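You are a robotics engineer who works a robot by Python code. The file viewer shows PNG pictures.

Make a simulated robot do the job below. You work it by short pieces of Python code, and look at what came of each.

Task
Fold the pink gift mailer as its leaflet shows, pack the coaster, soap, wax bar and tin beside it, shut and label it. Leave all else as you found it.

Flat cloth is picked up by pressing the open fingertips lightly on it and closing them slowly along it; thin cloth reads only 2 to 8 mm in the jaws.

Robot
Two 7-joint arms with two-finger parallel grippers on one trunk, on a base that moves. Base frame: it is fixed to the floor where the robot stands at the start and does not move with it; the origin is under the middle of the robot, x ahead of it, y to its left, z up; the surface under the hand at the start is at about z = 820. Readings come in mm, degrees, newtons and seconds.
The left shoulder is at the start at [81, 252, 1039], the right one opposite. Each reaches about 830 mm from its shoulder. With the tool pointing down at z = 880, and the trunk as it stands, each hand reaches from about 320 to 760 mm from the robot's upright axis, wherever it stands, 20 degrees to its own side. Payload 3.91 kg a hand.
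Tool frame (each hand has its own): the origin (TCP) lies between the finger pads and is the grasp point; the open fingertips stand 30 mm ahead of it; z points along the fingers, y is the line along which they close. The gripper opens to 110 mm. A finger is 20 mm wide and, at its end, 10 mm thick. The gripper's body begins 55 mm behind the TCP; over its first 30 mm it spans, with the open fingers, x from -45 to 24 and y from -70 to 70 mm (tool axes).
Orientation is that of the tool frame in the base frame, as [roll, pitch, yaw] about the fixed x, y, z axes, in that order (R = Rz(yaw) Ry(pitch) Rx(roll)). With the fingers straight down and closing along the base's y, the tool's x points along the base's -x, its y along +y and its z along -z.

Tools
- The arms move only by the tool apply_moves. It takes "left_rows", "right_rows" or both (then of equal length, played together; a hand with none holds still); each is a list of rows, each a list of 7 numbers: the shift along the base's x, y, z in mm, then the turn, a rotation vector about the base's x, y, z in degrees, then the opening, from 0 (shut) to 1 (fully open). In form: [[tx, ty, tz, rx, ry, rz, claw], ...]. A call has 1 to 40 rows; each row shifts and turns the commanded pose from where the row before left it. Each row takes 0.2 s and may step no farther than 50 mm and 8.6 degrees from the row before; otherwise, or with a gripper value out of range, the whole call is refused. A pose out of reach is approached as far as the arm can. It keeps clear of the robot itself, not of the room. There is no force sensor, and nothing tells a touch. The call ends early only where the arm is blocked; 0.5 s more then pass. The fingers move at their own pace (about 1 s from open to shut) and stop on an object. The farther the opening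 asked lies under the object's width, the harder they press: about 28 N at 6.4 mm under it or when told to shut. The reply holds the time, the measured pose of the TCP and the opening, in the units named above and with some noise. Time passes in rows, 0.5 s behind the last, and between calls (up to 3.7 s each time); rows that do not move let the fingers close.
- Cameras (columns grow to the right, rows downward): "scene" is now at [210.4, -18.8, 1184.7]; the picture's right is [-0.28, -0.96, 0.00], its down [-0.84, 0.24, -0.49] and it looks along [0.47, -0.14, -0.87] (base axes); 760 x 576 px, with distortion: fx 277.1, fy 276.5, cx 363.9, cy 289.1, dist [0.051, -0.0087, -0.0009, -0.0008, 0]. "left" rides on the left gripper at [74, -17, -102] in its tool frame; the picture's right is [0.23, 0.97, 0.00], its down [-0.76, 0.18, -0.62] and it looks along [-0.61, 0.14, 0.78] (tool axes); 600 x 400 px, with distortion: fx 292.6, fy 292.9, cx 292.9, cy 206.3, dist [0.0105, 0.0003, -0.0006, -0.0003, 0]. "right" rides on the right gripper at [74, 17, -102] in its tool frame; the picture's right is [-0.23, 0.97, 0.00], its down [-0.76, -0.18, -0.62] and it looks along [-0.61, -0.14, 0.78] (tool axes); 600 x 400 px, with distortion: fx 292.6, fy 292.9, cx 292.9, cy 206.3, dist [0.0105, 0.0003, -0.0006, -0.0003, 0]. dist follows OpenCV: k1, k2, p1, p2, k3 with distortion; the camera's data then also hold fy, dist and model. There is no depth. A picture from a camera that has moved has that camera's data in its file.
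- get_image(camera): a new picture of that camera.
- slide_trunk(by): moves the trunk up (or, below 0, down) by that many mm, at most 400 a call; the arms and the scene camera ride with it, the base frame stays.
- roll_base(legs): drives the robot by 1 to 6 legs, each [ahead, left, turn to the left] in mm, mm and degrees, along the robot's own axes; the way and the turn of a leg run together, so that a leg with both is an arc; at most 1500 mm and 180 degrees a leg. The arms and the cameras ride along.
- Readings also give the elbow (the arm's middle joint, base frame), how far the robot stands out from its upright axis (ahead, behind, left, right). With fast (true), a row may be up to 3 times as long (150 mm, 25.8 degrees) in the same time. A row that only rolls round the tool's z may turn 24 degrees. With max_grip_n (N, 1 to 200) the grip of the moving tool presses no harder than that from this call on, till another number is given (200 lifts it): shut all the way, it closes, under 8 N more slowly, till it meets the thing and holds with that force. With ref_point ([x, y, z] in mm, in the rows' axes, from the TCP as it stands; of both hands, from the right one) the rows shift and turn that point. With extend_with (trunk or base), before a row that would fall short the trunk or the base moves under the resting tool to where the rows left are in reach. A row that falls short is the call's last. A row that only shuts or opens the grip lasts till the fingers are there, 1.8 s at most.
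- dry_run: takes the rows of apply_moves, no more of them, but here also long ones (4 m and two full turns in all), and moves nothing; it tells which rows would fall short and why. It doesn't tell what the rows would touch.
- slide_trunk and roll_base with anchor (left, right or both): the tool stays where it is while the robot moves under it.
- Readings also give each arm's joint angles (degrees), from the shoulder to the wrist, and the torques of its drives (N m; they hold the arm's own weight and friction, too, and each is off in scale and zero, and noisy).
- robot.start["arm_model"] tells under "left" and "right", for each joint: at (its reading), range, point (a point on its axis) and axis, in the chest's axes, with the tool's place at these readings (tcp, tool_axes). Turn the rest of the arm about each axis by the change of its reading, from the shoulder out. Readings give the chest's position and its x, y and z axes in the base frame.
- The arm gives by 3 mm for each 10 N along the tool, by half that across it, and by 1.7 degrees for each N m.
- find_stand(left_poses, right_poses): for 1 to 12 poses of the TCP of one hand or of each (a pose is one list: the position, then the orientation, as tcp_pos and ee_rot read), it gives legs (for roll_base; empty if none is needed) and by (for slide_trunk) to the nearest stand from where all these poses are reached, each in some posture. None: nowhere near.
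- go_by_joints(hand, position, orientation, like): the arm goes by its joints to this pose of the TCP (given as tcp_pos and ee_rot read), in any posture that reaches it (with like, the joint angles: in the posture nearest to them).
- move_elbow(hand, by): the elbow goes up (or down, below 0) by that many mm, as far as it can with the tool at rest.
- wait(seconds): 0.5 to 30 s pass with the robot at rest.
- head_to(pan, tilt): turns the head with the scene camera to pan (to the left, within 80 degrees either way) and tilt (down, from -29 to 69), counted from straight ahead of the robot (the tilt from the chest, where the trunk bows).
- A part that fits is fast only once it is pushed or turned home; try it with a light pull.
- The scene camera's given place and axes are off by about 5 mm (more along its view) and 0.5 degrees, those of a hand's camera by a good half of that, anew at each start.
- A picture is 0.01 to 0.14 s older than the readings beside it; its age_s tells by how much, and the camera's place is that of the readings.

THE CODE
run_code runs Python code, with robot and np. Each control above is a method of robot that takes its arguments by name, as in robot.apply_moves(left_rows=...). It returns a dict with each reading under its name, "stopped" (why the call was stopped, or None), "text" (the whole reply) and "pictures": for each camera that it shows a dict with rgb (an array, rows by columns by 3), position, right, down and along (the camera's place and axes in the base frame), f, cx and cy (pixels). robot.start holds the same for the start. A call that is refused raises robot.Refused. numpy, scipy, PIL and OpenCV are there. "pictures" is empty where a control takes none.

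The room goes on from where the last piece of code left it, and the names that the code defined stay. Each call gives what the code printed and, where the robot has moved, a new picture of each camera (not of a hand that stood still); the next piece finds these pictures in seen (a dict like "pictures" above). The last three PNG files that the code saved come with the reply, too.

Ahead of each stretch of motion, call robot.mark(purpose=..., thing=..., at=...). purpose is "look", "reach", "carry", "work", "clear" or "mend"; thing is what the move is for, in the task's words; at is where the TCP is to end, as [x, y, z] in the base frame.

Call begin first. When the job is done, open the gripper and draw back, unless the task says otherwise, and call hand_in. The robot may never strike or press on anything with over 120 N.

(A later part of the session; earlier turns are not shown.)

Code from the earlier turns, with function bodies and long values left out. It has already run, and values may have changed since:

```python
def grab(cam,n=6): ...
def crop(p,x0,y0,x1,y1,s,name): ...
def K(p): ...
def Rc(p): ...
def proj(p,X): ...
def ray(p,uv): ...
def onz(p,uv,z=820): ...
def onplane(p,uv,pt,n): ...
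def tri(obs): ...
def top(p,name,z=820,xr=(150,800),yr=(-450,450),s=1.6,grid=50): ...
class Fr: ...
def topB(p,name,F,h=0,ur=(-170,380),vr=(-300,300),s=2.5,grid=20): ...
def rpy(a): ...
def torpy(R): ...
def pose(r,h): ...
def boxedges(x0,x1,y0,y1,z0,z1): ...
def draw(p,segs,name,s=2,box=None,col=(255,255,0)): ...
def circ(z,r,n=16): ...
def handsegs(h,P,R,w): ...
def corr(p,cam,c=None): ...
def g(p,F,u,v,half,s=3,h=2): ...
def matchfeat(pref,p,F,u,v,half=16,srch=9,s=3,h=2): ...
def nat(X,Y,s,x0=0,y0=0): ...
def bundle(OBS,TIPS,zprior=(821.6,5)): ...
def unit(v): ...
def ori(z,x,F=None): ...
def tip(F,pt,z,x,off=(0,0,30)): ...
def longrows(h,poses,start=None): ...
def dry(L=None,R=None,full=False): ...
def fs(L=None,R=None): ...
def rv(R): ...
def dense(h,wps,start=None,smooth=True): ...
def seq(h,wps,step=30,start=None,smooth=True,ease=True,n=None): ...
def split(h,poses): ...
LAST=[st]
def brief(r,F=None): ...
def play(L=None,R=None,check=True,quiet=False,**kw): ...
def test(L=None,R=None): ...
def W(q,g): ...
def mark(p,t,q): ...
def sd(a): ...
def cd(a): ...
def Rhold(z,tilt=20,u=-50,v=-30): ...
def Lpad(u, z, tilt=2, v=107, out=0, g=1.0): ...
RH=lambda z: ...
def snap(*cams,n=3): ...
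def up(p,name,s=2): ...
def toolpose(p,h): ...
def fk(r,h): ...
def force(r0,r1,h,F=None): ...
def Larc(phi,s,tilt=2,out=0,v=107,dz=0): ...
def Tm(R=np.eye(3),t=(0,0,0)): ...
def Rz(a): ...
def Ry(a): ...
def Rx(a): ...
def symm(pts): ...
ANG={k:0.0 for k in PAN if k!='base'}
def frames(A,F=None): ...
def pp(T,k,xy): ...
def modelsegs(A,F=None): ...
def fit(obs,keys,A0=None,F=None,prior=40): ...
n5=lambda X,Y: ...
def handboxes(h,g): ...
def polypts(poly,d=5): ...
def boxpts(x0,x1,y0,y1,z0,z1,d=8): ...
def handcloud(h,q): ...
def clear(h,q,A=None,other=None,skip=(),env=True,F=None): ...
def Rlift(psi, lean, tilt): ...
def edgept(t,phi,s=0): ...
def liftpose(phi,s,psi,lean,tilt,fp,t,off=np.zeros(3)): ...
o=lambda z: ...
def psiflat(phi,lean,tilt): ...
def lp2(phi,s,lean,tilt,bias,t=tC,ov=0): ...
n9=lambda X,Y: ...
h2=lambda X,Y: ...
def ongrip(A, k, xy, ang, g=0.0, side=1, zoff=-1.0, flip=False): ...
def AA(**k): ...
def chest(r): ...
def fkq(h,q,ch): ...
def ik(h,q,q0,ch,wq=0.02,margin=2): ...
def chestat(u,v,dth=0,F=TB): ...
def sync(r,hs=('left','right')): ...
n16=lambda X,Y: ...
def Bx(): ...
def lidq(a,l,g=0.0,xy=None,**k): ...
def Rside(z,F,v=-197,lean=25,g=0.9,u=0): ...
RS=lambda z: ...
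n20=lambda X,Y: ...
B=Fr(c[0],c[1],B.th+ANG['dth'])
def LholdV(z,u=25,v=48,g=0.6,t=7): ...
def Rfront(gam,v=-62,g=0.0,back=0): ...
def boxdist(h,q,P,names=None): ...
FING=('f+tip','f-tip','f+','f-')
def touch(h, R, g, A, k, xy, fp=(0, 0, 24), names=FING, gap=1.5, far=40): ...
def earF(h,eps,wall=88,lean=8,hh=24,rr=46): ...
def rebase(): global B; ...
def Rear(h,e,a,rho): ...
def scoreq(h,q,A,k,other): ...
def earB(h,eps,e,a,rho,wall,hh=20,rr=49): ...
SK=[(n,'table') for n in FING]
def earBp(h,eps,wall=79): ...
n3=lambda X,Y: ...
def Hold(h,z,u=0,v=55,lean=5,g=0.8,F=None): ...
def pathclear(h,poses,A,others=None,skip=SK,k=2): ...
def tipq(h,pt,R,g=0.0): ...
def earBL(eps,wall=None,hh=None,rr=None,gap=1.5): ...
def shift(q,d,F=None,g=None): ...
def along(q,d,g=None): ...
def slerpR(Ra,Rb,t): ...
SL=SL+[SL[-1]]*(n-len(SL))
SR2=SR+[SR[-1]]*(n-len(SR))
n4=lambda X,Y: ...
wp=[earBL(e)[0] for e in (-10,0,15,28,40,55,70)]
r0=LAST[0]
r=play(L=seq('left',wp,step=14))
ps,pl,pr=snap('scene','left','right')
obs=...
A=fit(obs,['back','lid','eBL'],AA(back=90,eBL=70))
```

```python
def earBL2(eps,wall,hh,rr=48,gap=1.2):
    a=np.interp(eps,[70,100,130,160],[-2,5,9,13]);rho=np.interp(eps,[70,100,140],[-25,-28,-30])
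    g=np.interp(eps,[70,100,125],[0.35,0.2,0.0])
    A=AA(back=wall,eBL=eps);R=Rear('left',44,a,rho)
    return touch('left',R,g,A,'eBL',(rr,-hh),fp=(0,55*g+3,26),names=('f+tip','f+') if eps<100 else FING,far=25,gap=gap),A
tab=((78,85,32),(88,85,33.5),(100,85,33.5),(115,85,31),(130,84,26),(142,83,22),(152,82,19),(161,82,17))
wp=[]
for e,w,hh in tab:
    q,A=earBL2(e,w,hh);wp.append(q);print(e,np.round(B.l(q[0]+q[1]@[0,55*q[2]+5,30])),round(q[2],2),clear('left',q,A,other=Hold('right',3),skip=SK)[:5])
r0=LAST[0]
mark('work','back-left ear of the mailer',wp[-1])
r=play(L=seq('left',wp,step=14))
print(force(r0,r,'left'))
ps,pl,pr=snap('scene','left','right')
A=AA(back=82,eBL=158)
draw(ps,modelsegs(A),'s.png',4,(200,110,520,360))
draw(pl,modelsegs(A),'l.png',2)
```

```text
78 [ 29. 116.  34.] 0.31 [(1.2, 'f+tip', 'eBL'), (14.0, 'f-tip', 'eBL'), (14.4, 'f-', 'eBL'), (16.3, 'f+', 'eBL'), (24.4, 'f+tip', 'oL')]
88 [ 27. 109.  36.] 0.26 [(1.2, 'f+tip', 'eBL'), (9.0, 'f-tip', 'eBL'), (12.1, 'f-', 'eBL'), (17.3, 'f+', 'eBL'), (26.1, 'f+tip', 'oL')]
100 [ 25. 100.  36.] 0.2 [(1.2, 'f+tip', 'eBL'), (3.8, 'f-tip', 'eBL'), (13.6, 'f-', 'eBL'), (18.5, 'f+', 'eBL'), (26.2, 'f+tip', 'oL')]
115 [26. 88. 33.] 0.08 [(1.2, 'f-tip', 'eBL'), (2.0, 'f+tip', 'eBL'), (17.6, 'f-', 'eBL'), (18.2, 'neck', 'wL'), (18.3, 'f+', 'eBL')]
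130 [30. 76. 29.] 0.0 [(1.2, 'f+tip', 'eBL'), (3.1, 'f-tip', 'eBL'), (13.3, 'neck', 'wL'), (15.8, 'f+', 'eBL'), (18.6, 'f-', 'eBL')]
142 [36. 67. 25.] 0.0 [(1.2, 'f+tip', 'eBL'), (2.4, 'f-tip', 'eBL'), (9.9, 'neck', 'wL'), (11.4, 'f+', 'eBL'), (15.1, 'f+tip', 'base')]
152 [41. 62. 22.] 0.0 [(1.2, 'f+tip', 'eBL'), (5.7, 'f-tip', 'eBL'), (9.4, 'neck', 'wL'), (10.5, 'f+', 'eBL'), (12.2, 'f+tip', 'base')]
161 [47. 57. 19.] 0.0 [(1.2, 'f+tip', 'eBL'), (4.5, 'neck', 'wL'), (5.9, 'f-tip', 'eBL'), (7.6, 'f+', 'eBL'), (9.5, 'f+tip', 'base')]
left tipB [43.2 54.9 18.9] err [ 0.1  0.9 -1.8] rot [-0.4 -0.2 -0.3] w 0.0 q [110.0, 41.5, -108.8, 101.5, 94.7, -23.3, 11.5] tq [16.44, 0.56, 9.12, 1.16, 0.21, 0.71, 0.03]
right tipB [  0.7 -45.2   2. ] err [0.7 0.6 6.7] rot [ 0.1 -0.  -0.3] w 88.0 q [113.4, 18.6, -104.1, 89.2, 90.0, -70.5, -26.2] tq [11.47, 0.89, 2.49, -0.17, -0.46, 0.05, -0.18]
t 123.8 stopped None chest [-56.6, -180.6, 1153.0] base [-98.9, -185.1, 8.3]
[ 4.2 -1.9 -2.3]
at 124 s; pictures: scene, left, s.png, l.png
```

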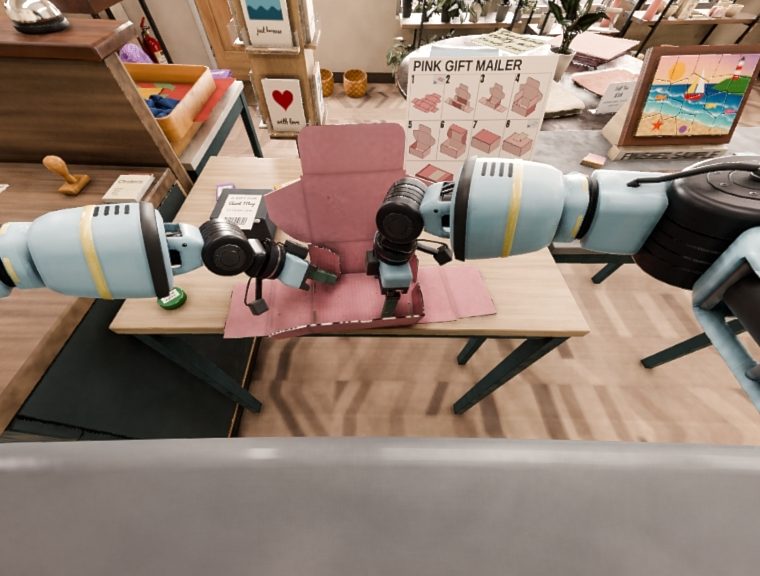

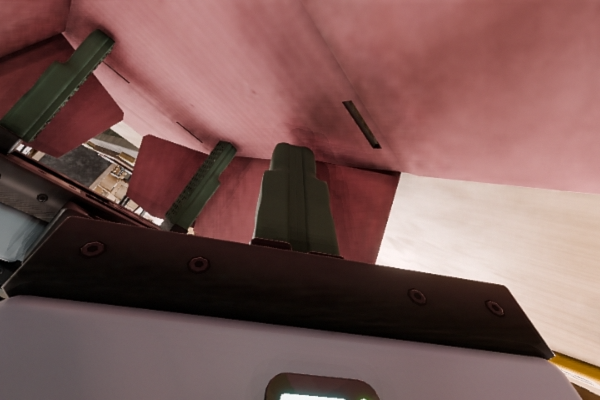

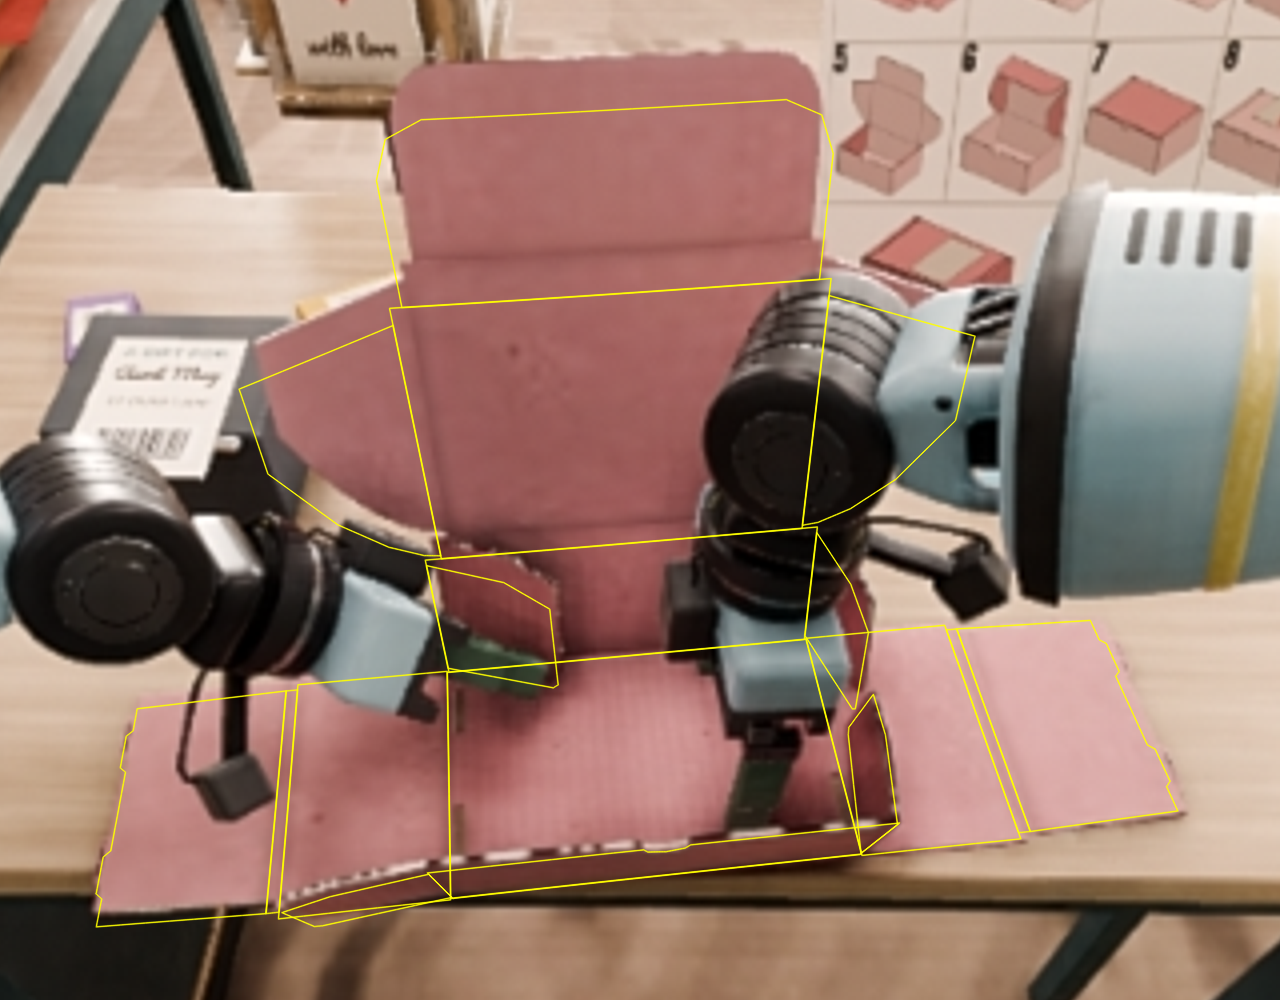

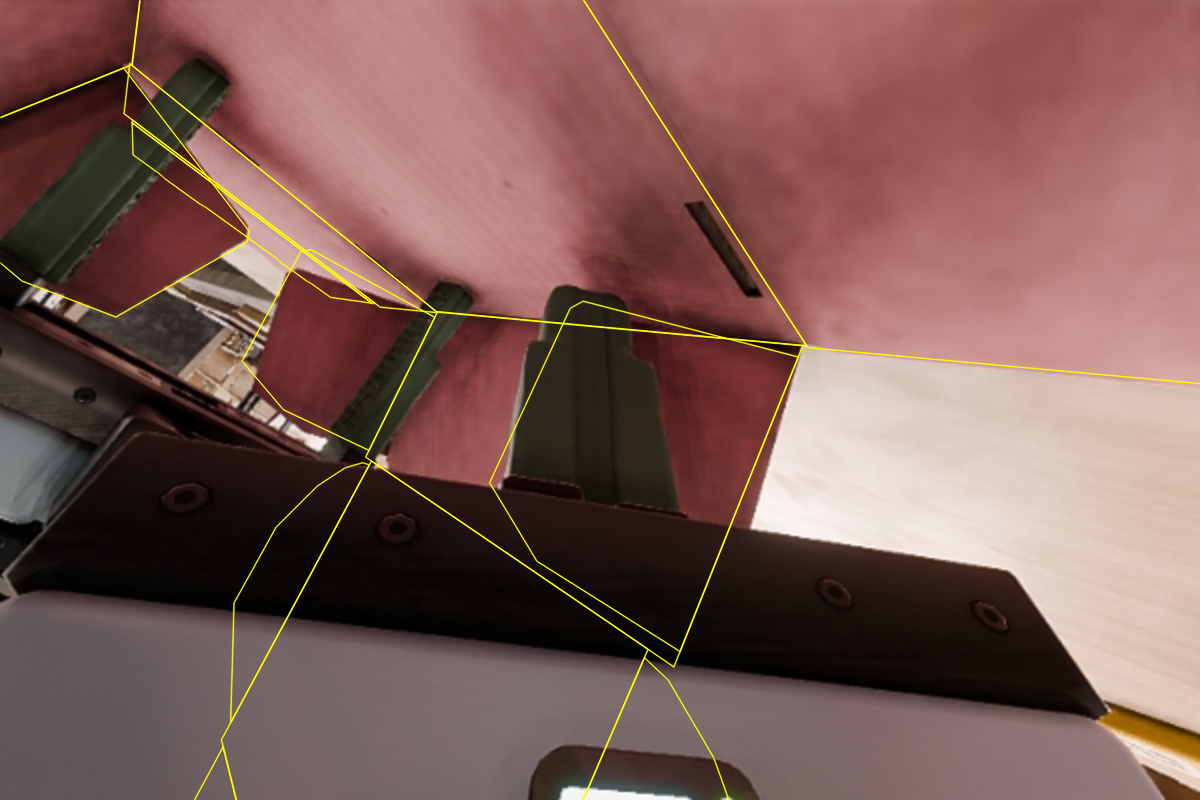

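```python
obs=[(ps,'wL',(69,-101),n4(254,342)),(ps,'back',(78.5,100),n4(436,533)),(ps,'lid',(133,92),n4(401,262)),(ps,'eBL',(64,-60),n4(558,585)),(pl,'eBL',(64,-60),h2(507,480)),
     (ps,'iL',(77,63.5),n4(93,911)),(ps,'iR',(77,-63.5),n4(1185,812)),(ps,'oR',(80.5,-70),n4(1024,841)),(pl,'base',(69.3,101),h2(803,346))]
A=fit(obs,['back','lid','eBL','du','dv','dth'],AA(back=73,eBL=150))
draw(ps,modelsegs(A),'s.png',4,(200,110,520,360))
draw(pl,modelsegs(A),'l.png',2)
draw(pr,modelsegs(A),'r.png',2)
```

```text
{'back': 78.0, 'lid': -13.8, 'eBL': 162.1, 'du': 0.8, 'dv': -1.2, 'dth': -0.8} res [[1.6, 1.5], [-1.6, 4.2], [0.5, 0.6], [-0.8, 2.1], [0.1, 7.0], [1.3, 1.8], [-1.2, 0.8], [-0.6, 0.0], [-0.7, 1.9]]
at 124 s; pictures: s.png, l.png, r.png
```

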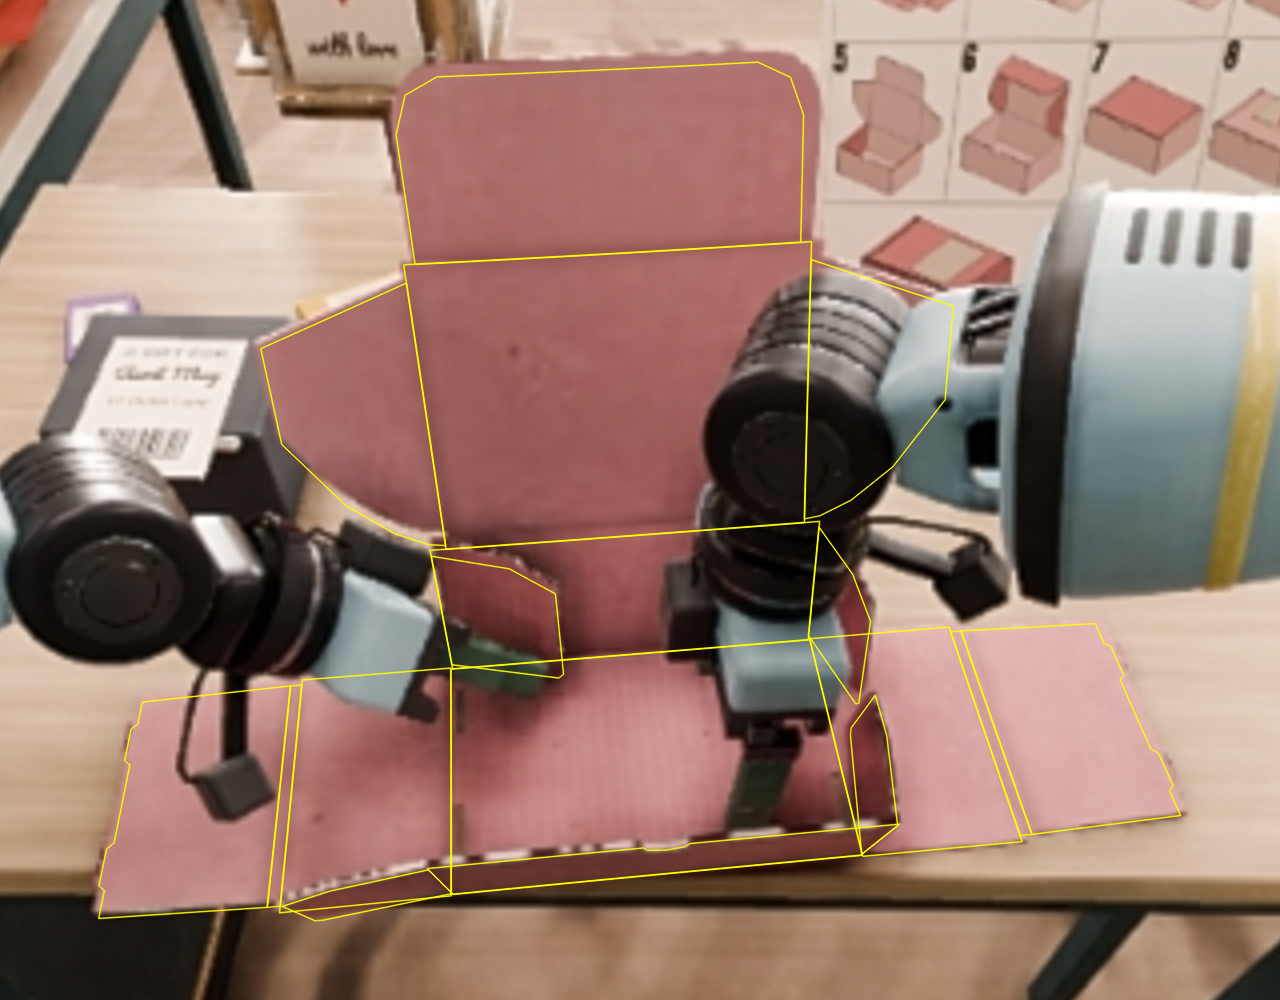

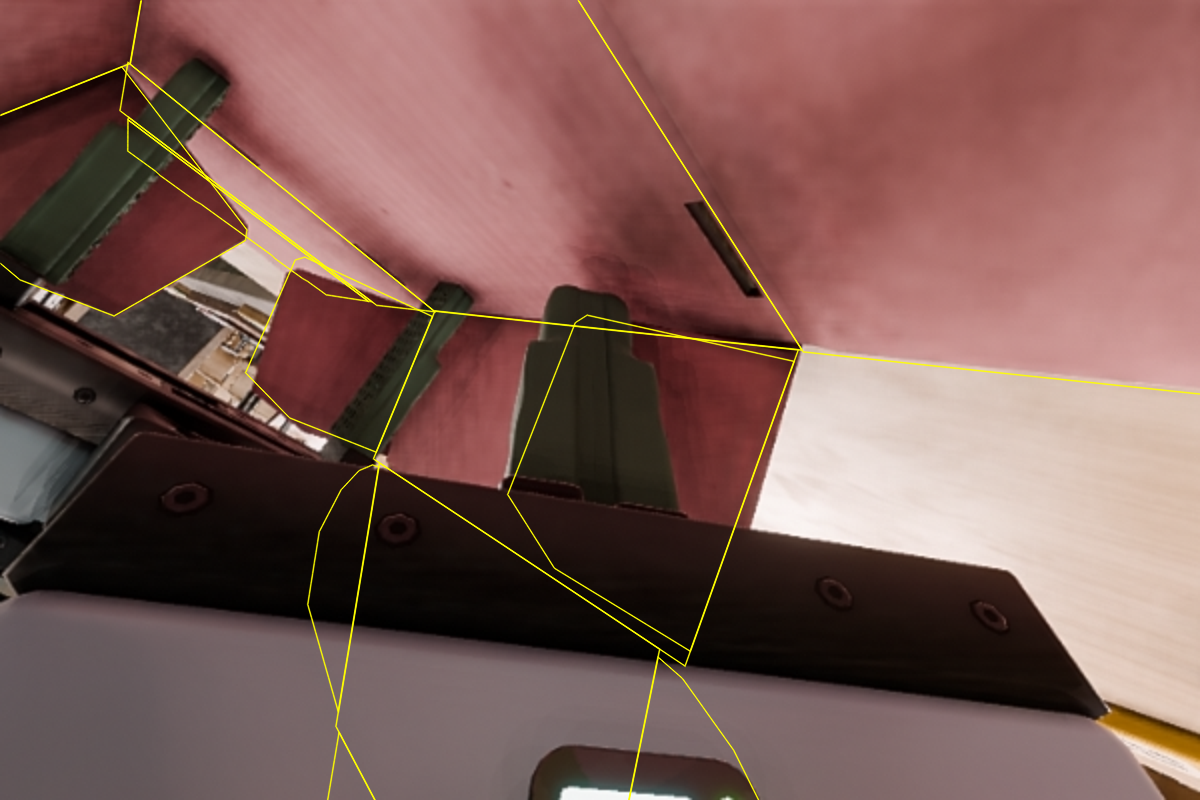

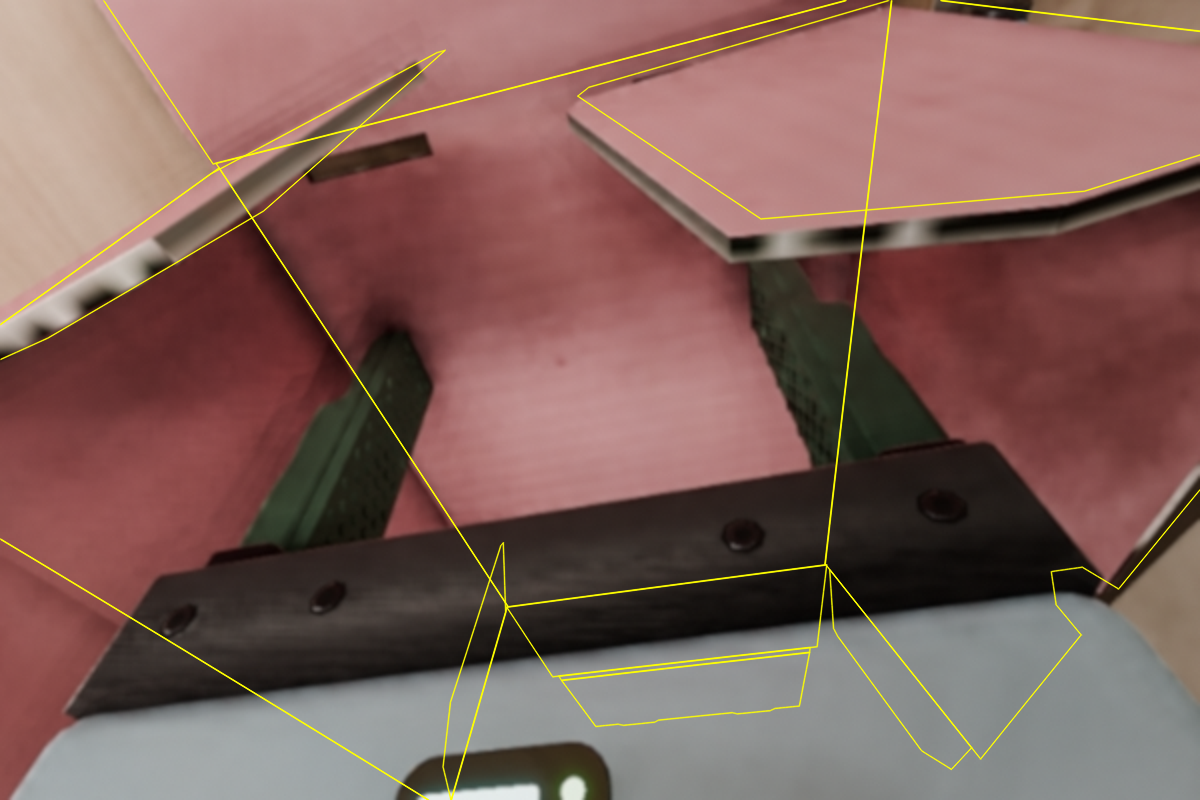

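```python
A=fit(obs,['back','eBL','du','dv','dth'],AA(back=73,eBL=150,lid=2))
ANG.update(back=A['back'],dth=-0.8,du=0.8,dv=-0.5,eBL=88)
def earFL(eps,wall=None,hh=None,rr=49,gap=1.2,g=0.0):
    if wall is None: wall=np.interp(eps,[-8,30,70,110,160],[71,76,79,76,71])
    if hh is None: hh=np.interp(eps,[-8,40,95,160],[19,18,22,18])
    a=np.interp(eps,[-8,15,40,70,100,130,160],[30,26,18,6,-2,-6,-10]);rho=np.interp(eps,[-8,70,140],[-22,-22,-15])
    A=AA(front=wall,eFL=eps);R=Rear('left',44,a,rho)
    return touch('left',R,g,A,'eFL',(rr,hh),fp=(0,0,26),far=30,gap=gap),A
ES=(-6,5,20,40,55,70,85,100,115,130,142,152,161)
for e in ES:
    q,A=earFL(e);print(e,np.round(B.l(q[0]+q[1]@[0,0,30])),clear('left',q,A,other=Hold('right',3),skip=SK)[:5])
```

```text
{'back': 72.1, 'eBL': 155.8, 'du': 0.9, 'dv': -1.6, 'dth': -0.9} res [[1.0, 2.2], [-1.1, 2.0], [0.2, 1.7], [-1.8, 1.1], [0.4, 12.1], [1.5, 1.3], [-1.0, 1.0], [-0.4, 0.2], [-1.5, 2.3]]
-6 [-90. 145.  10.] [(1.2, 'f+tip', 'eFL'), (1.3, 'f+', 'eFL'), (7.1, 'f-tip', 'eFL'), (7.7, 'f-', 'eFL'), (16.0, 'f+tip', 'oL')]
5 [-80. 148.  14.] [(1.2, 'f+tip', 'eFL'), (3.7, 'f+', 'eFL'), (5.0, 'f-tip', 'eFL'), (8.5, 'f-', 'eFL'), (10.8, 'f+tip', 'oL')]
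20 [-67. 149.  17.] [(1.2, 'f+tip', 'eFL'), (5.1, 'f-tip', 'eFL'), (6.6, 'f+tip', 'oL'), (9.0, 'f+', 'eFL'), (11.0, 'f-tip', 'oL')]
40 [-49. 143.  21.] [(1.2, 'f+tip', 'eFL'), (2.7, 'f-tip', 'eFL'), (10.4, 'f+tip', 'oL'), (12.8, 'f+', 'eFL'), (13.0, 'f-tip', 'oL')]
55 [-37. 135.  24.] [(1.2, 'f+tip', 'eFL'), (1.9, 'f-tip', 'eFL'), (13.6, 'f+tip', 'oL'), (14.8, 'f+', 'eFL'), (15.2, 'f-', 'eFL')]
70 [-29. 125.  27.] [(1.2, 'f-tip', 'eFL'), (1.8, 'f+tip', 'eFL'), (15.7, 'f+tip', 'oL'), (16.2, 'f-', 'eFL'), (17.0, 'f+', 'eFL')]
85 [-24. 112.  30.] [(1.2, 'f-tip', 'eFL'), (2.0, 'f+tip', 'eFL'), (15.2, 'f-', 'eFL'), (18.6, 'f+', 'eFL'), (18.9, 'f+tip', 'oL')]
100 [-23. 100.  31.] [(1.2, 'f-tip', 'eFL'), (3.9, 'f+tip', 'eFL'), (15.6, 'f-', 'eFL'), (20.8, 'f+tip', 'oL'), (21.3, 'f+', 'eFL')]
115 [-25.  87.  31.] [(1.2, 'f-tip', 'eFL'), (4.6, 'f+tip', 'eFL'), (14.2, 'f-', 'eFL'), (20.8, 'f+tip', 'base'), (21.5, 'f+tip', 'oL')]
130 [-30.  75.  30.] [(1.2, 'f-tip', 'eFL'), (6.7, 'f+tip', 'eFL'), (13.6, 'f-', 'eFL'), (20.0, 'f+tip', 'base'), (21.9, 'f-tip', 'base')]
142 [-36.  66.  29.] [(1.2, 'f-tip', 'eFL'), (8.2, 'f+tip', 'eFL'), (12.8, 'f-', 'eFL'), (16.5, 'rail', 'eBL'), (18.6, 'f+tip', 'base')]
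152 [-42.  59.  27.] [(1.2, 'f-tip', 'eFL'), (9.0, 'f+tip', 'eFL'), (9.7, 'rail', 'eBL'), (11.7, 'f-', 'eFL'), (16.4, 'f+tip', 'base')]
161 [-48.  55.  25.] [(1.2, 'f-tip', 'eFL'), (4.9, 'rail', 'eBL'), (9.3, 'f+tip', 'eFL'), (9.9, 'f-', 'eFL'), (14.3, 'f-tip', 'front')]
at 124 s; pictures: none, as the robot has not moved
```

```python
def earFL(eps,wall=None,hh=None,rr=49,gap=1.2,g=0.0):
    if wall is None: wall=np.interp(eps,[-8,30,70,110,160],[71,77,80,77,70])
    if hh is None: hh=np.interp(eps,[-8,40,95,160],[22,19,23,19])
    a=np.interp(eps,[-8,15,40,70,100,130,160],[30,26,18,8,2,0,-2]);rho=np.interp(eps,[-8,70,140],[-22,-22,-26])
    A=AA(front=wall,eFL=eps);R=Rear('left',44,a,rho)
    return touch('left',R,g,A,'eFL',(rr,hh),fp=(0,0,26),far=30,gap=gap),A
for e in (-6,5,20,100,130,142,152,161):
    q,A=earFL(e);print(e,np.round(B.l(q[0]+q[1]@[0,0,30])),clear('left',q,A,other=Hold('right',3),skip=SK)[:5])
ret=[earBL2(e,w,hh)[0] for e,w,hh in((140,74,16),(118,74,14),(96,74,12))]
qs=earFL(-6,gap=7)[0]
Lw=ret+[tipq('left',(16,130,27),Rear('left',44,9,-26)),tipq('left',(-25,168,32),Rear('left',44,18,-24)),tipq('left',(-78,188,26),Rear('left',44,27,-22)),tipq('left',(-105,172,20),qs[1]),qs]
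SL=seq('left',Lw,step=28)
pathclear('left',SL,AA(),[Hold('right',3)],k=3)
test(L=SL+[earFL(e)[0] for e in (-6,20,55,85,115,142,161)])
```

```text
-6 [-91. 145.  13.] [(1.2, 'f+', 'eFL'), (1.9, 'f+tip', 'eFL'), (7.4, 'f-tip', 'eFL'), (8.0, 'f-', 'eFL'), (18.6, 'f+tip', 'oL')]
5 [-81. 148.  16.] [(1.2, 'f+tip', 'eFL'), (4.7, 'f+', 'eFL'), (6.3, 'f-tip', 'eFL'), (9.8, 'f-', 'eFL'), (13.4, 'f+tip', 'oL')]
20 [-66. 148.  19.] [(1.2, 'f+tip', 'eFL'), (4.4, 'f-tip', 'eFL'), (8.1, 'f+', 'eFL'), (8.5, 'f+tip', 'oL'), (11.3, 'f-', 'eFL')]
100 [-22. 102.  32.] [(1.2, 'f-tip', 'eFL'), (5.9, 'f+tip', 'eFL'), (16.0, 'f-', 'eFL'), (20.9, 'f+tip', 'oL'), (23.1, 'f+tip', 'base')]
130 [-30.  74.  31.] [(1.2, 'f-tip', 'eFL'), (7.8, 'f+tip', 'eFL'), (12.4, 'f-', 'eFL'), (19.9, 'f+tip', 'base'), (23.0, 'f-tip', 'base')]
142 [-36.  66.  30.] [(1.2, 'f-tip', 'eFL'), (8.9, 'f+tip', 'eFL'), (11.4, 'f-', 'eFL'), (18.8, 'f+tip', 'base'), (21.9, 'f-tip', 'base')]
152 [-42.  60.  28.] [(1.2, 'f-tip', 'eFL'), (8.0, 'f+tip', 'eFL'), (8.6, 'f-', 'eFL'), (17.3, 'f+tip', 'base'), (19.4, 'f-tip', 'front')]
161 [-48.  55.  26.] [(1.2, 'f-tip', 'eFL'), (6.5, 'f-', 'eFL'), (7.7, 'f+tip', 'eFL'), (13.8, 'f-tip', 'front'), (15.2, 'f-', 'front')]
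0 [39. 61. 25.] 0.0 [(-6.7, 'f+', 'eBL'), (-5.6, 'f-', 'eBL'), (11.6, 'f+tip', 'eBL')]
1 [27. 77. 27.] 0.05 [(-4.5, 'f+', 'eBL'), (-1.9, 'f+tip', 'eBL'), (-1.4, 'f-', 'eBL')]
2 [15. 97. 29.] 0.21 [(-1.1, 'f+tip', 'eBL'), (10.8, 'f-tip', 'eBL'), (12.6, 'f+', 'eBL')]
3 [ 17. 125.  27.] 0.04 [(13.3, 'f-tip', 'eBL'), (15.4, 'f+tip', 'oL'), (19.4, 'f+tip', 'eBL')]
4 [  7. 145.  28.] 0.0 [(17.3, 'f+tip', 'oL'), (20.4, 'f-tip', 'oL'), (30.5, 'f+tip', 'sL')]
5 [-15. 163.  31.] 0.0 [(20.4, 'f+tip', 'oL'), (22.0, 'f+tip', 'sL'), (23.4, 'f-tip', 'oL')]
6 [-38. 173.  31.] 0.0 [(20.4, 'f+tip', 'sL'), (20.5, 'f+tip', 'oL'), (20.8, 'f+tip', 'iL')]
7 [-63. 183.  29.] 0.0 [(16.9, 'f-tip', 'eFL'), (17.6, 'f+tip', 'iL'), (18.4, 'f+tip', 'sL')]
8 [-85. 188.  25.] 0.0 [(13.0, 'f-tip', 'eFL'), (20.2, 'f+tip', 'eFL'), (25.0, 'f+tip', 'iL')]
9 [-105.  171.   20.] 0.0 [(14.5, 'f+tip', 'eFL'), (16.3, 'f-tip', 'eFL'), (25.7, 'f-', 'eFL')]
10 [-104.  154.   14.] 0.0 [(11.8, 'f+tip', 'eFL'), (15.5, 'f+', 'eFL'), (17.9, 'f-tip', 'eFL')]
11 [-99. 145.  10.] 0.0 [(6.8, 'f+', 'eFL'), (9.3, 'f+tip', 'eFL'), (15.3, 'f-tip', 'eFL')]
19 every row is in reach
at 124 s; pictures: scene
```

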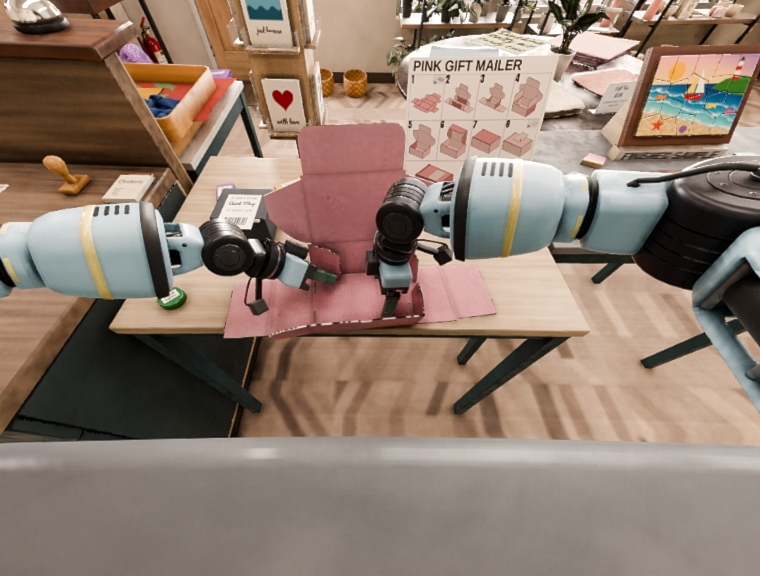

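```python
ret=[earB('left',e,44,a,rho,73,hh=hh)[0] for e,a,rho,hh in((140,11,-30,15),(118,9,-29,13),(96,8,-28,12))]
Lw=ret+Lw[3:]
SL=seq('left',Lw,step=24)
mark('reach','front-left ear of the mailer',SL[-1])
r=play(L=SL)
ps,pl,pr=snap('scene','left','right')
draw(ps,modelsegs(ANG),'s.png',4,(200,110,520,360))
draw(pl,modelsegs(ANG),'l.png',2)
```

```text
left tipB [-98.3 143.5  10.4] err [ 0.7 -1.1 -0.2] rot [-0.3 -0.  -0.1] w 0.0 q [92.3, 66.2, -102.9, 138.8, 26.2, -36.1, 65.2] tq [9.08, 3.29, 6.84, 4.66, -0.32, 0.71, 0.08]
right tipB [  0.7 -45.2   2. ] err [0.7 0.6 6.7] rot [ 0.1 -0.  -0.3] w 88.3 q [113.5, 18.6, -104.1, 89.2, 90.0, -70.5, -26.1] tq [11.43, 0.72, 2.47, -0.47, -0.41, 0.12, -0.19]
t 126.9 stopped None chest [-56.5, -180.5, 1152.8] base [-98.9, -185.1, 8.3]
at 127 s; pictures: scene, left, s.png, l.png
```

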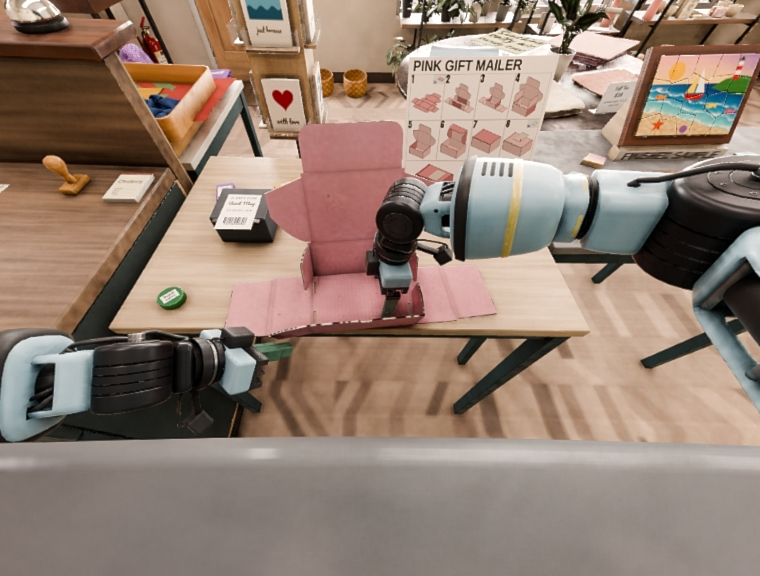

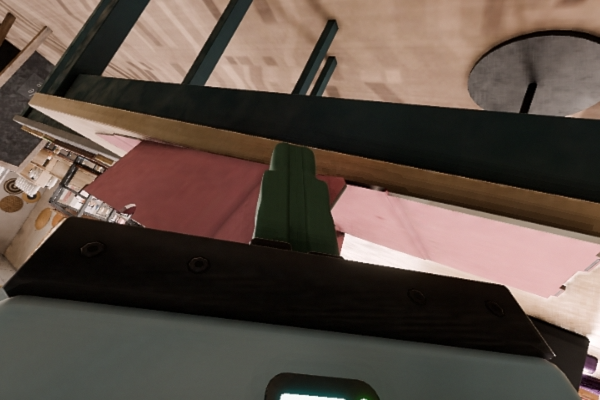

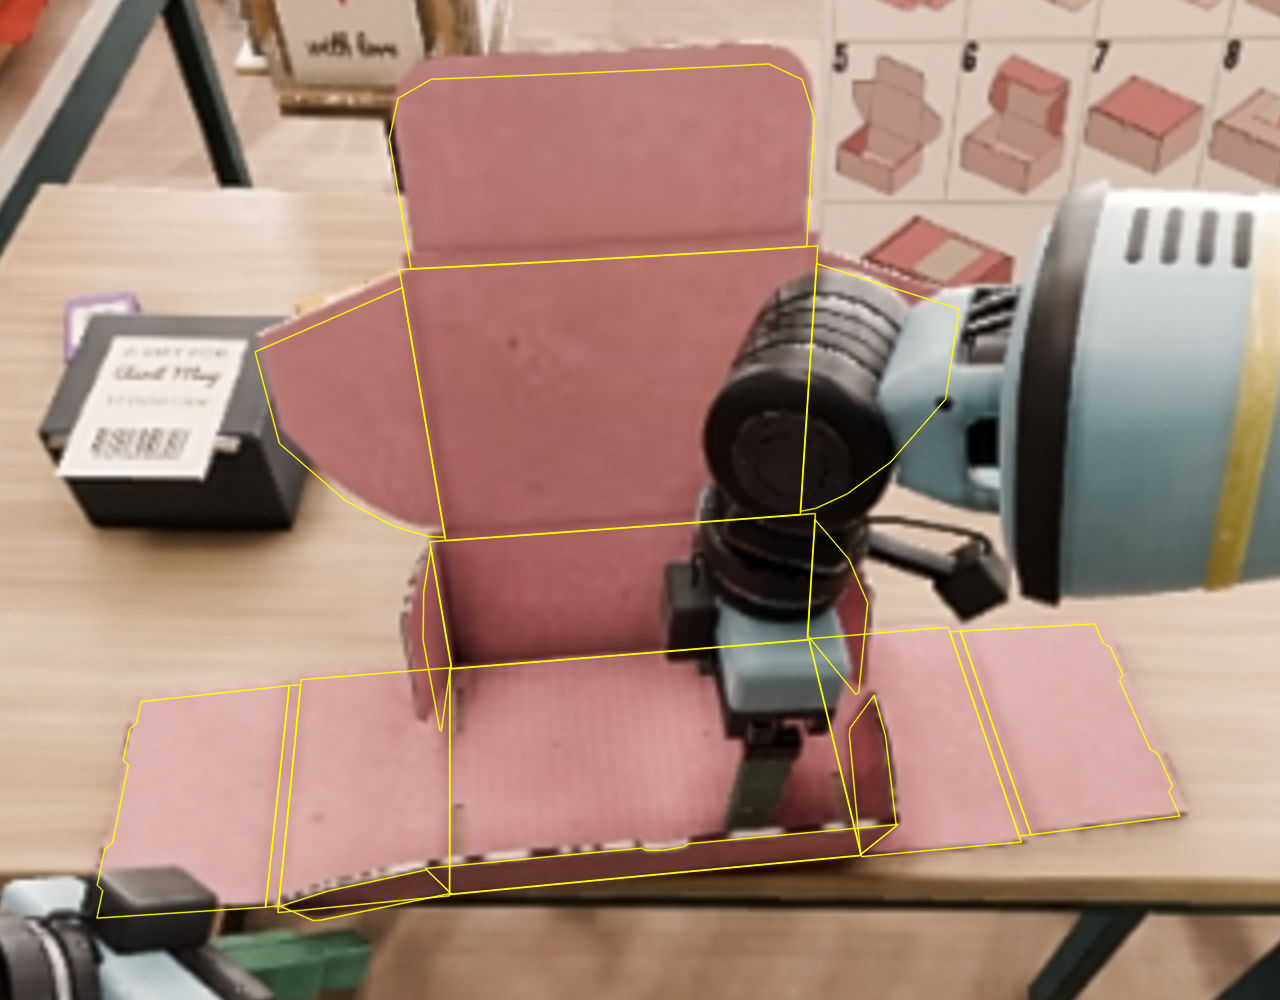

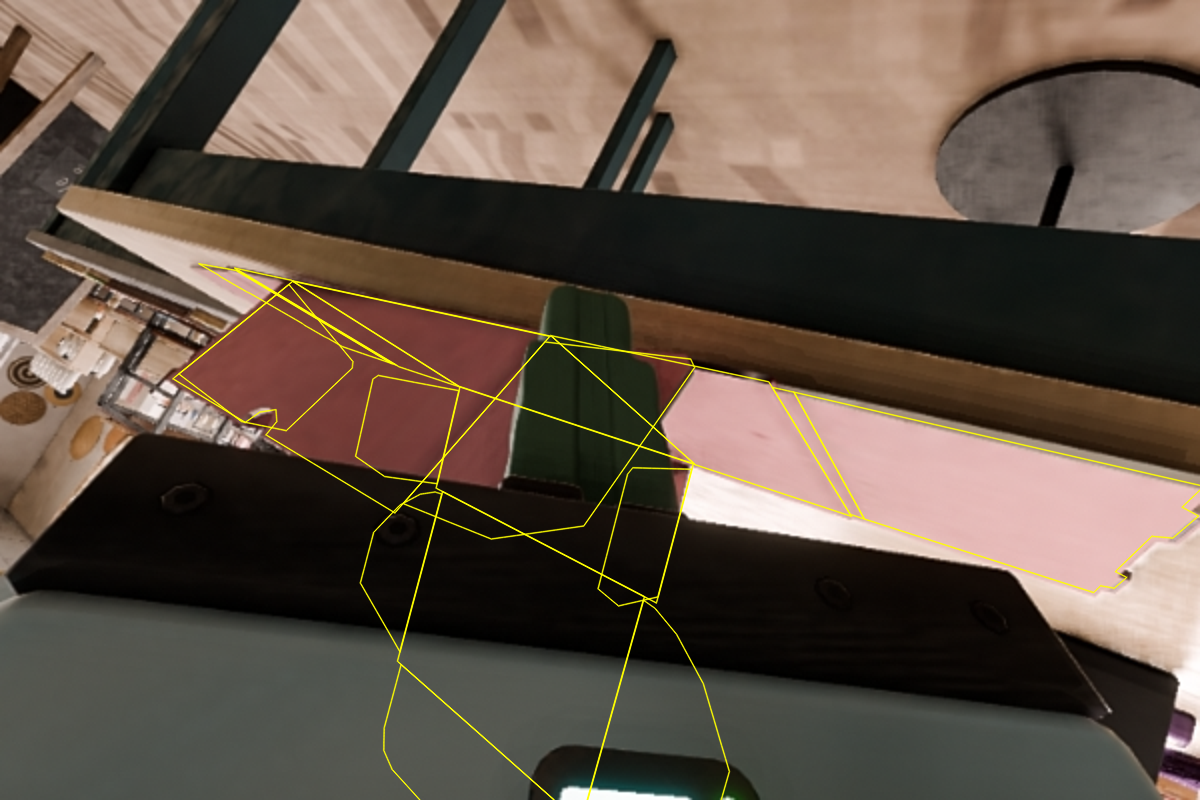

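```python
crop(ps,285,225,345,300,12,'s.png')
draw(pr,modelsegs(AA(back=68)),'r.png',2)
crop(pr,0,0,600,200,2,'r2.png')
```

```text
at 127 s; pictures: s.png, r.png, r2.png
```

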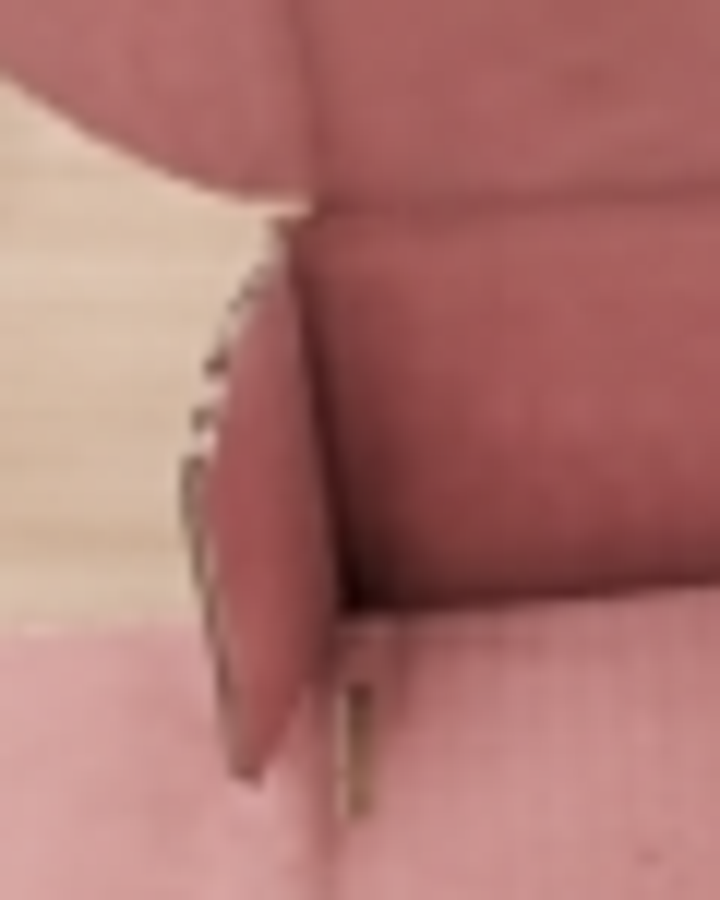

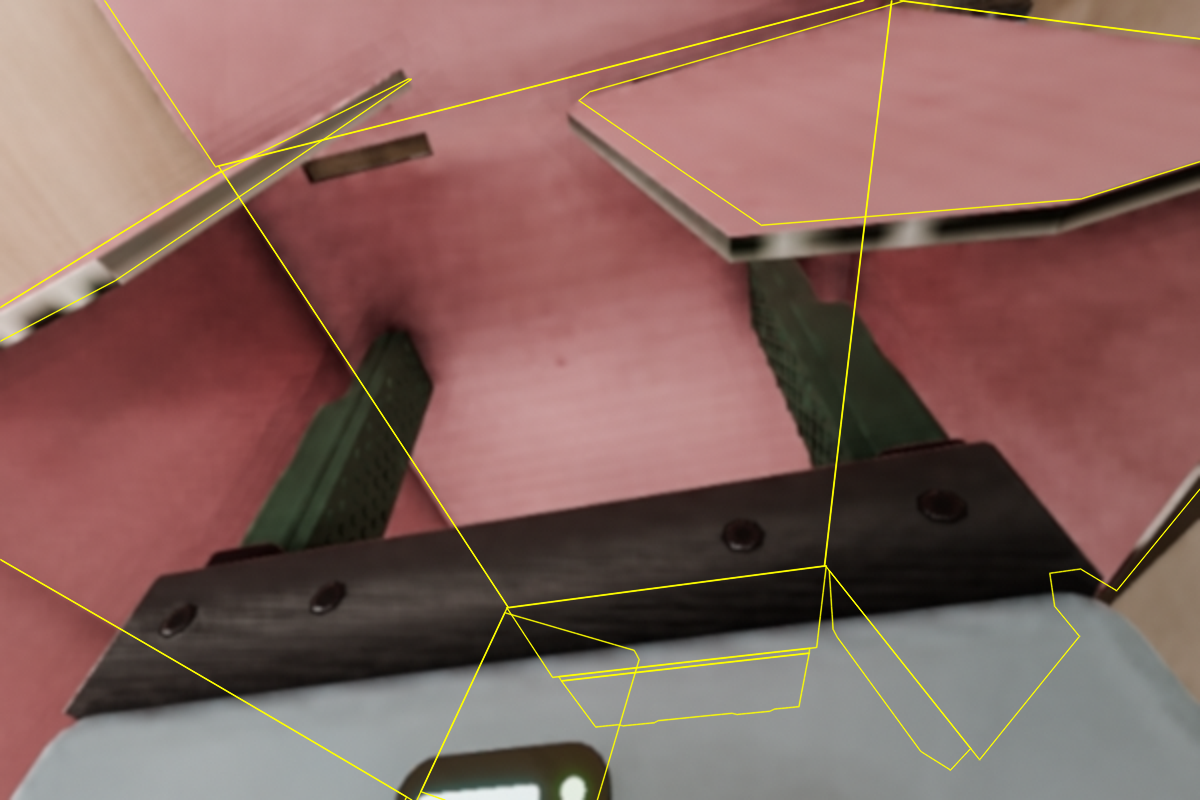

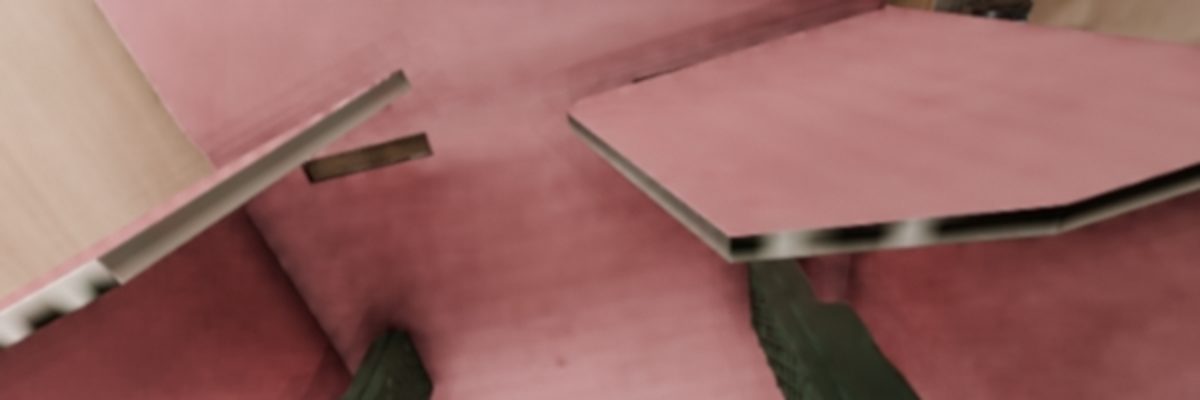

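```python
n12=lambda X,Y: nat(X,Y,12,285,225)
obs=[(ps,'eBL',(64,-6),n12(238,768)),(ps,'eBL',(64,-60),n12(192,460)),(ps,'back',(78.5,100),n12(280,218)),(pr,'eBR',(64,60),h2(112,272)),(pr,'eBR',(64,6),h2(405,80))]
A=fit(obs,['back','eBL','eBR'],AA(back=68,eBL=77))
ANG.update(back=A['back'],eBL=A['eBL'],eBR=A['eBR'])
wp=[earFL(e)[0] for e in (-6,5,20,40,55,70)]
mark('work','front-left ear of the mailer',wp[-1])
r0=LAST[0]
r=play(L=seq('left',wp,step=16))
print(force(r0,r,'left'))
ps,pl,pr=snap('scene','left','right')
A=AA(front=80,eFL=70)
draw(ps,modelsegs(A),'s.png',4,(200,110,520,360))
draw(pl,modelsegs(A),'l.png',2)
```

```text
{'back': 68.2, 'eBL': 79.8, 'eBR': 77.4} res [[0.3, 1.7], [-0.3, 3.7], [-0.8, 1.1], [-0.3, 0.9], [2.1, -2.9]]
left tipB [-27.9 123.1  26.9] err [ 0.7 -1.6 -0.1] rot [-0.  -0.1 -0.3] w 0.0 q [116.6, 55.8, -118.3, 117.1, 99.0, -21.2, -6.7] tq [13.87, -0.11, 8.57, 1.79, 0.34, 0.84, 0.03]
right tipB [  0.7 -45.2   2. ] err [0.7 0.6 6.7] rot [ 0.1 -0.  -0.3] w 88.3 q [113.5, 18.6, -104.1, 89.2, 90.0, -70.5, -26.1] tq [10.97, 0.58, 2.73, -0.48, -0.38, 0.14, -0.25]
t 129.4 stopped None chest [-56.5, -180.3, 1152.8] base [-98.9, -185.1, 8.3]
[ 4.7 -3.1  0.5]
at 129 s; pictures: scene, left, s.png, l.png
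```

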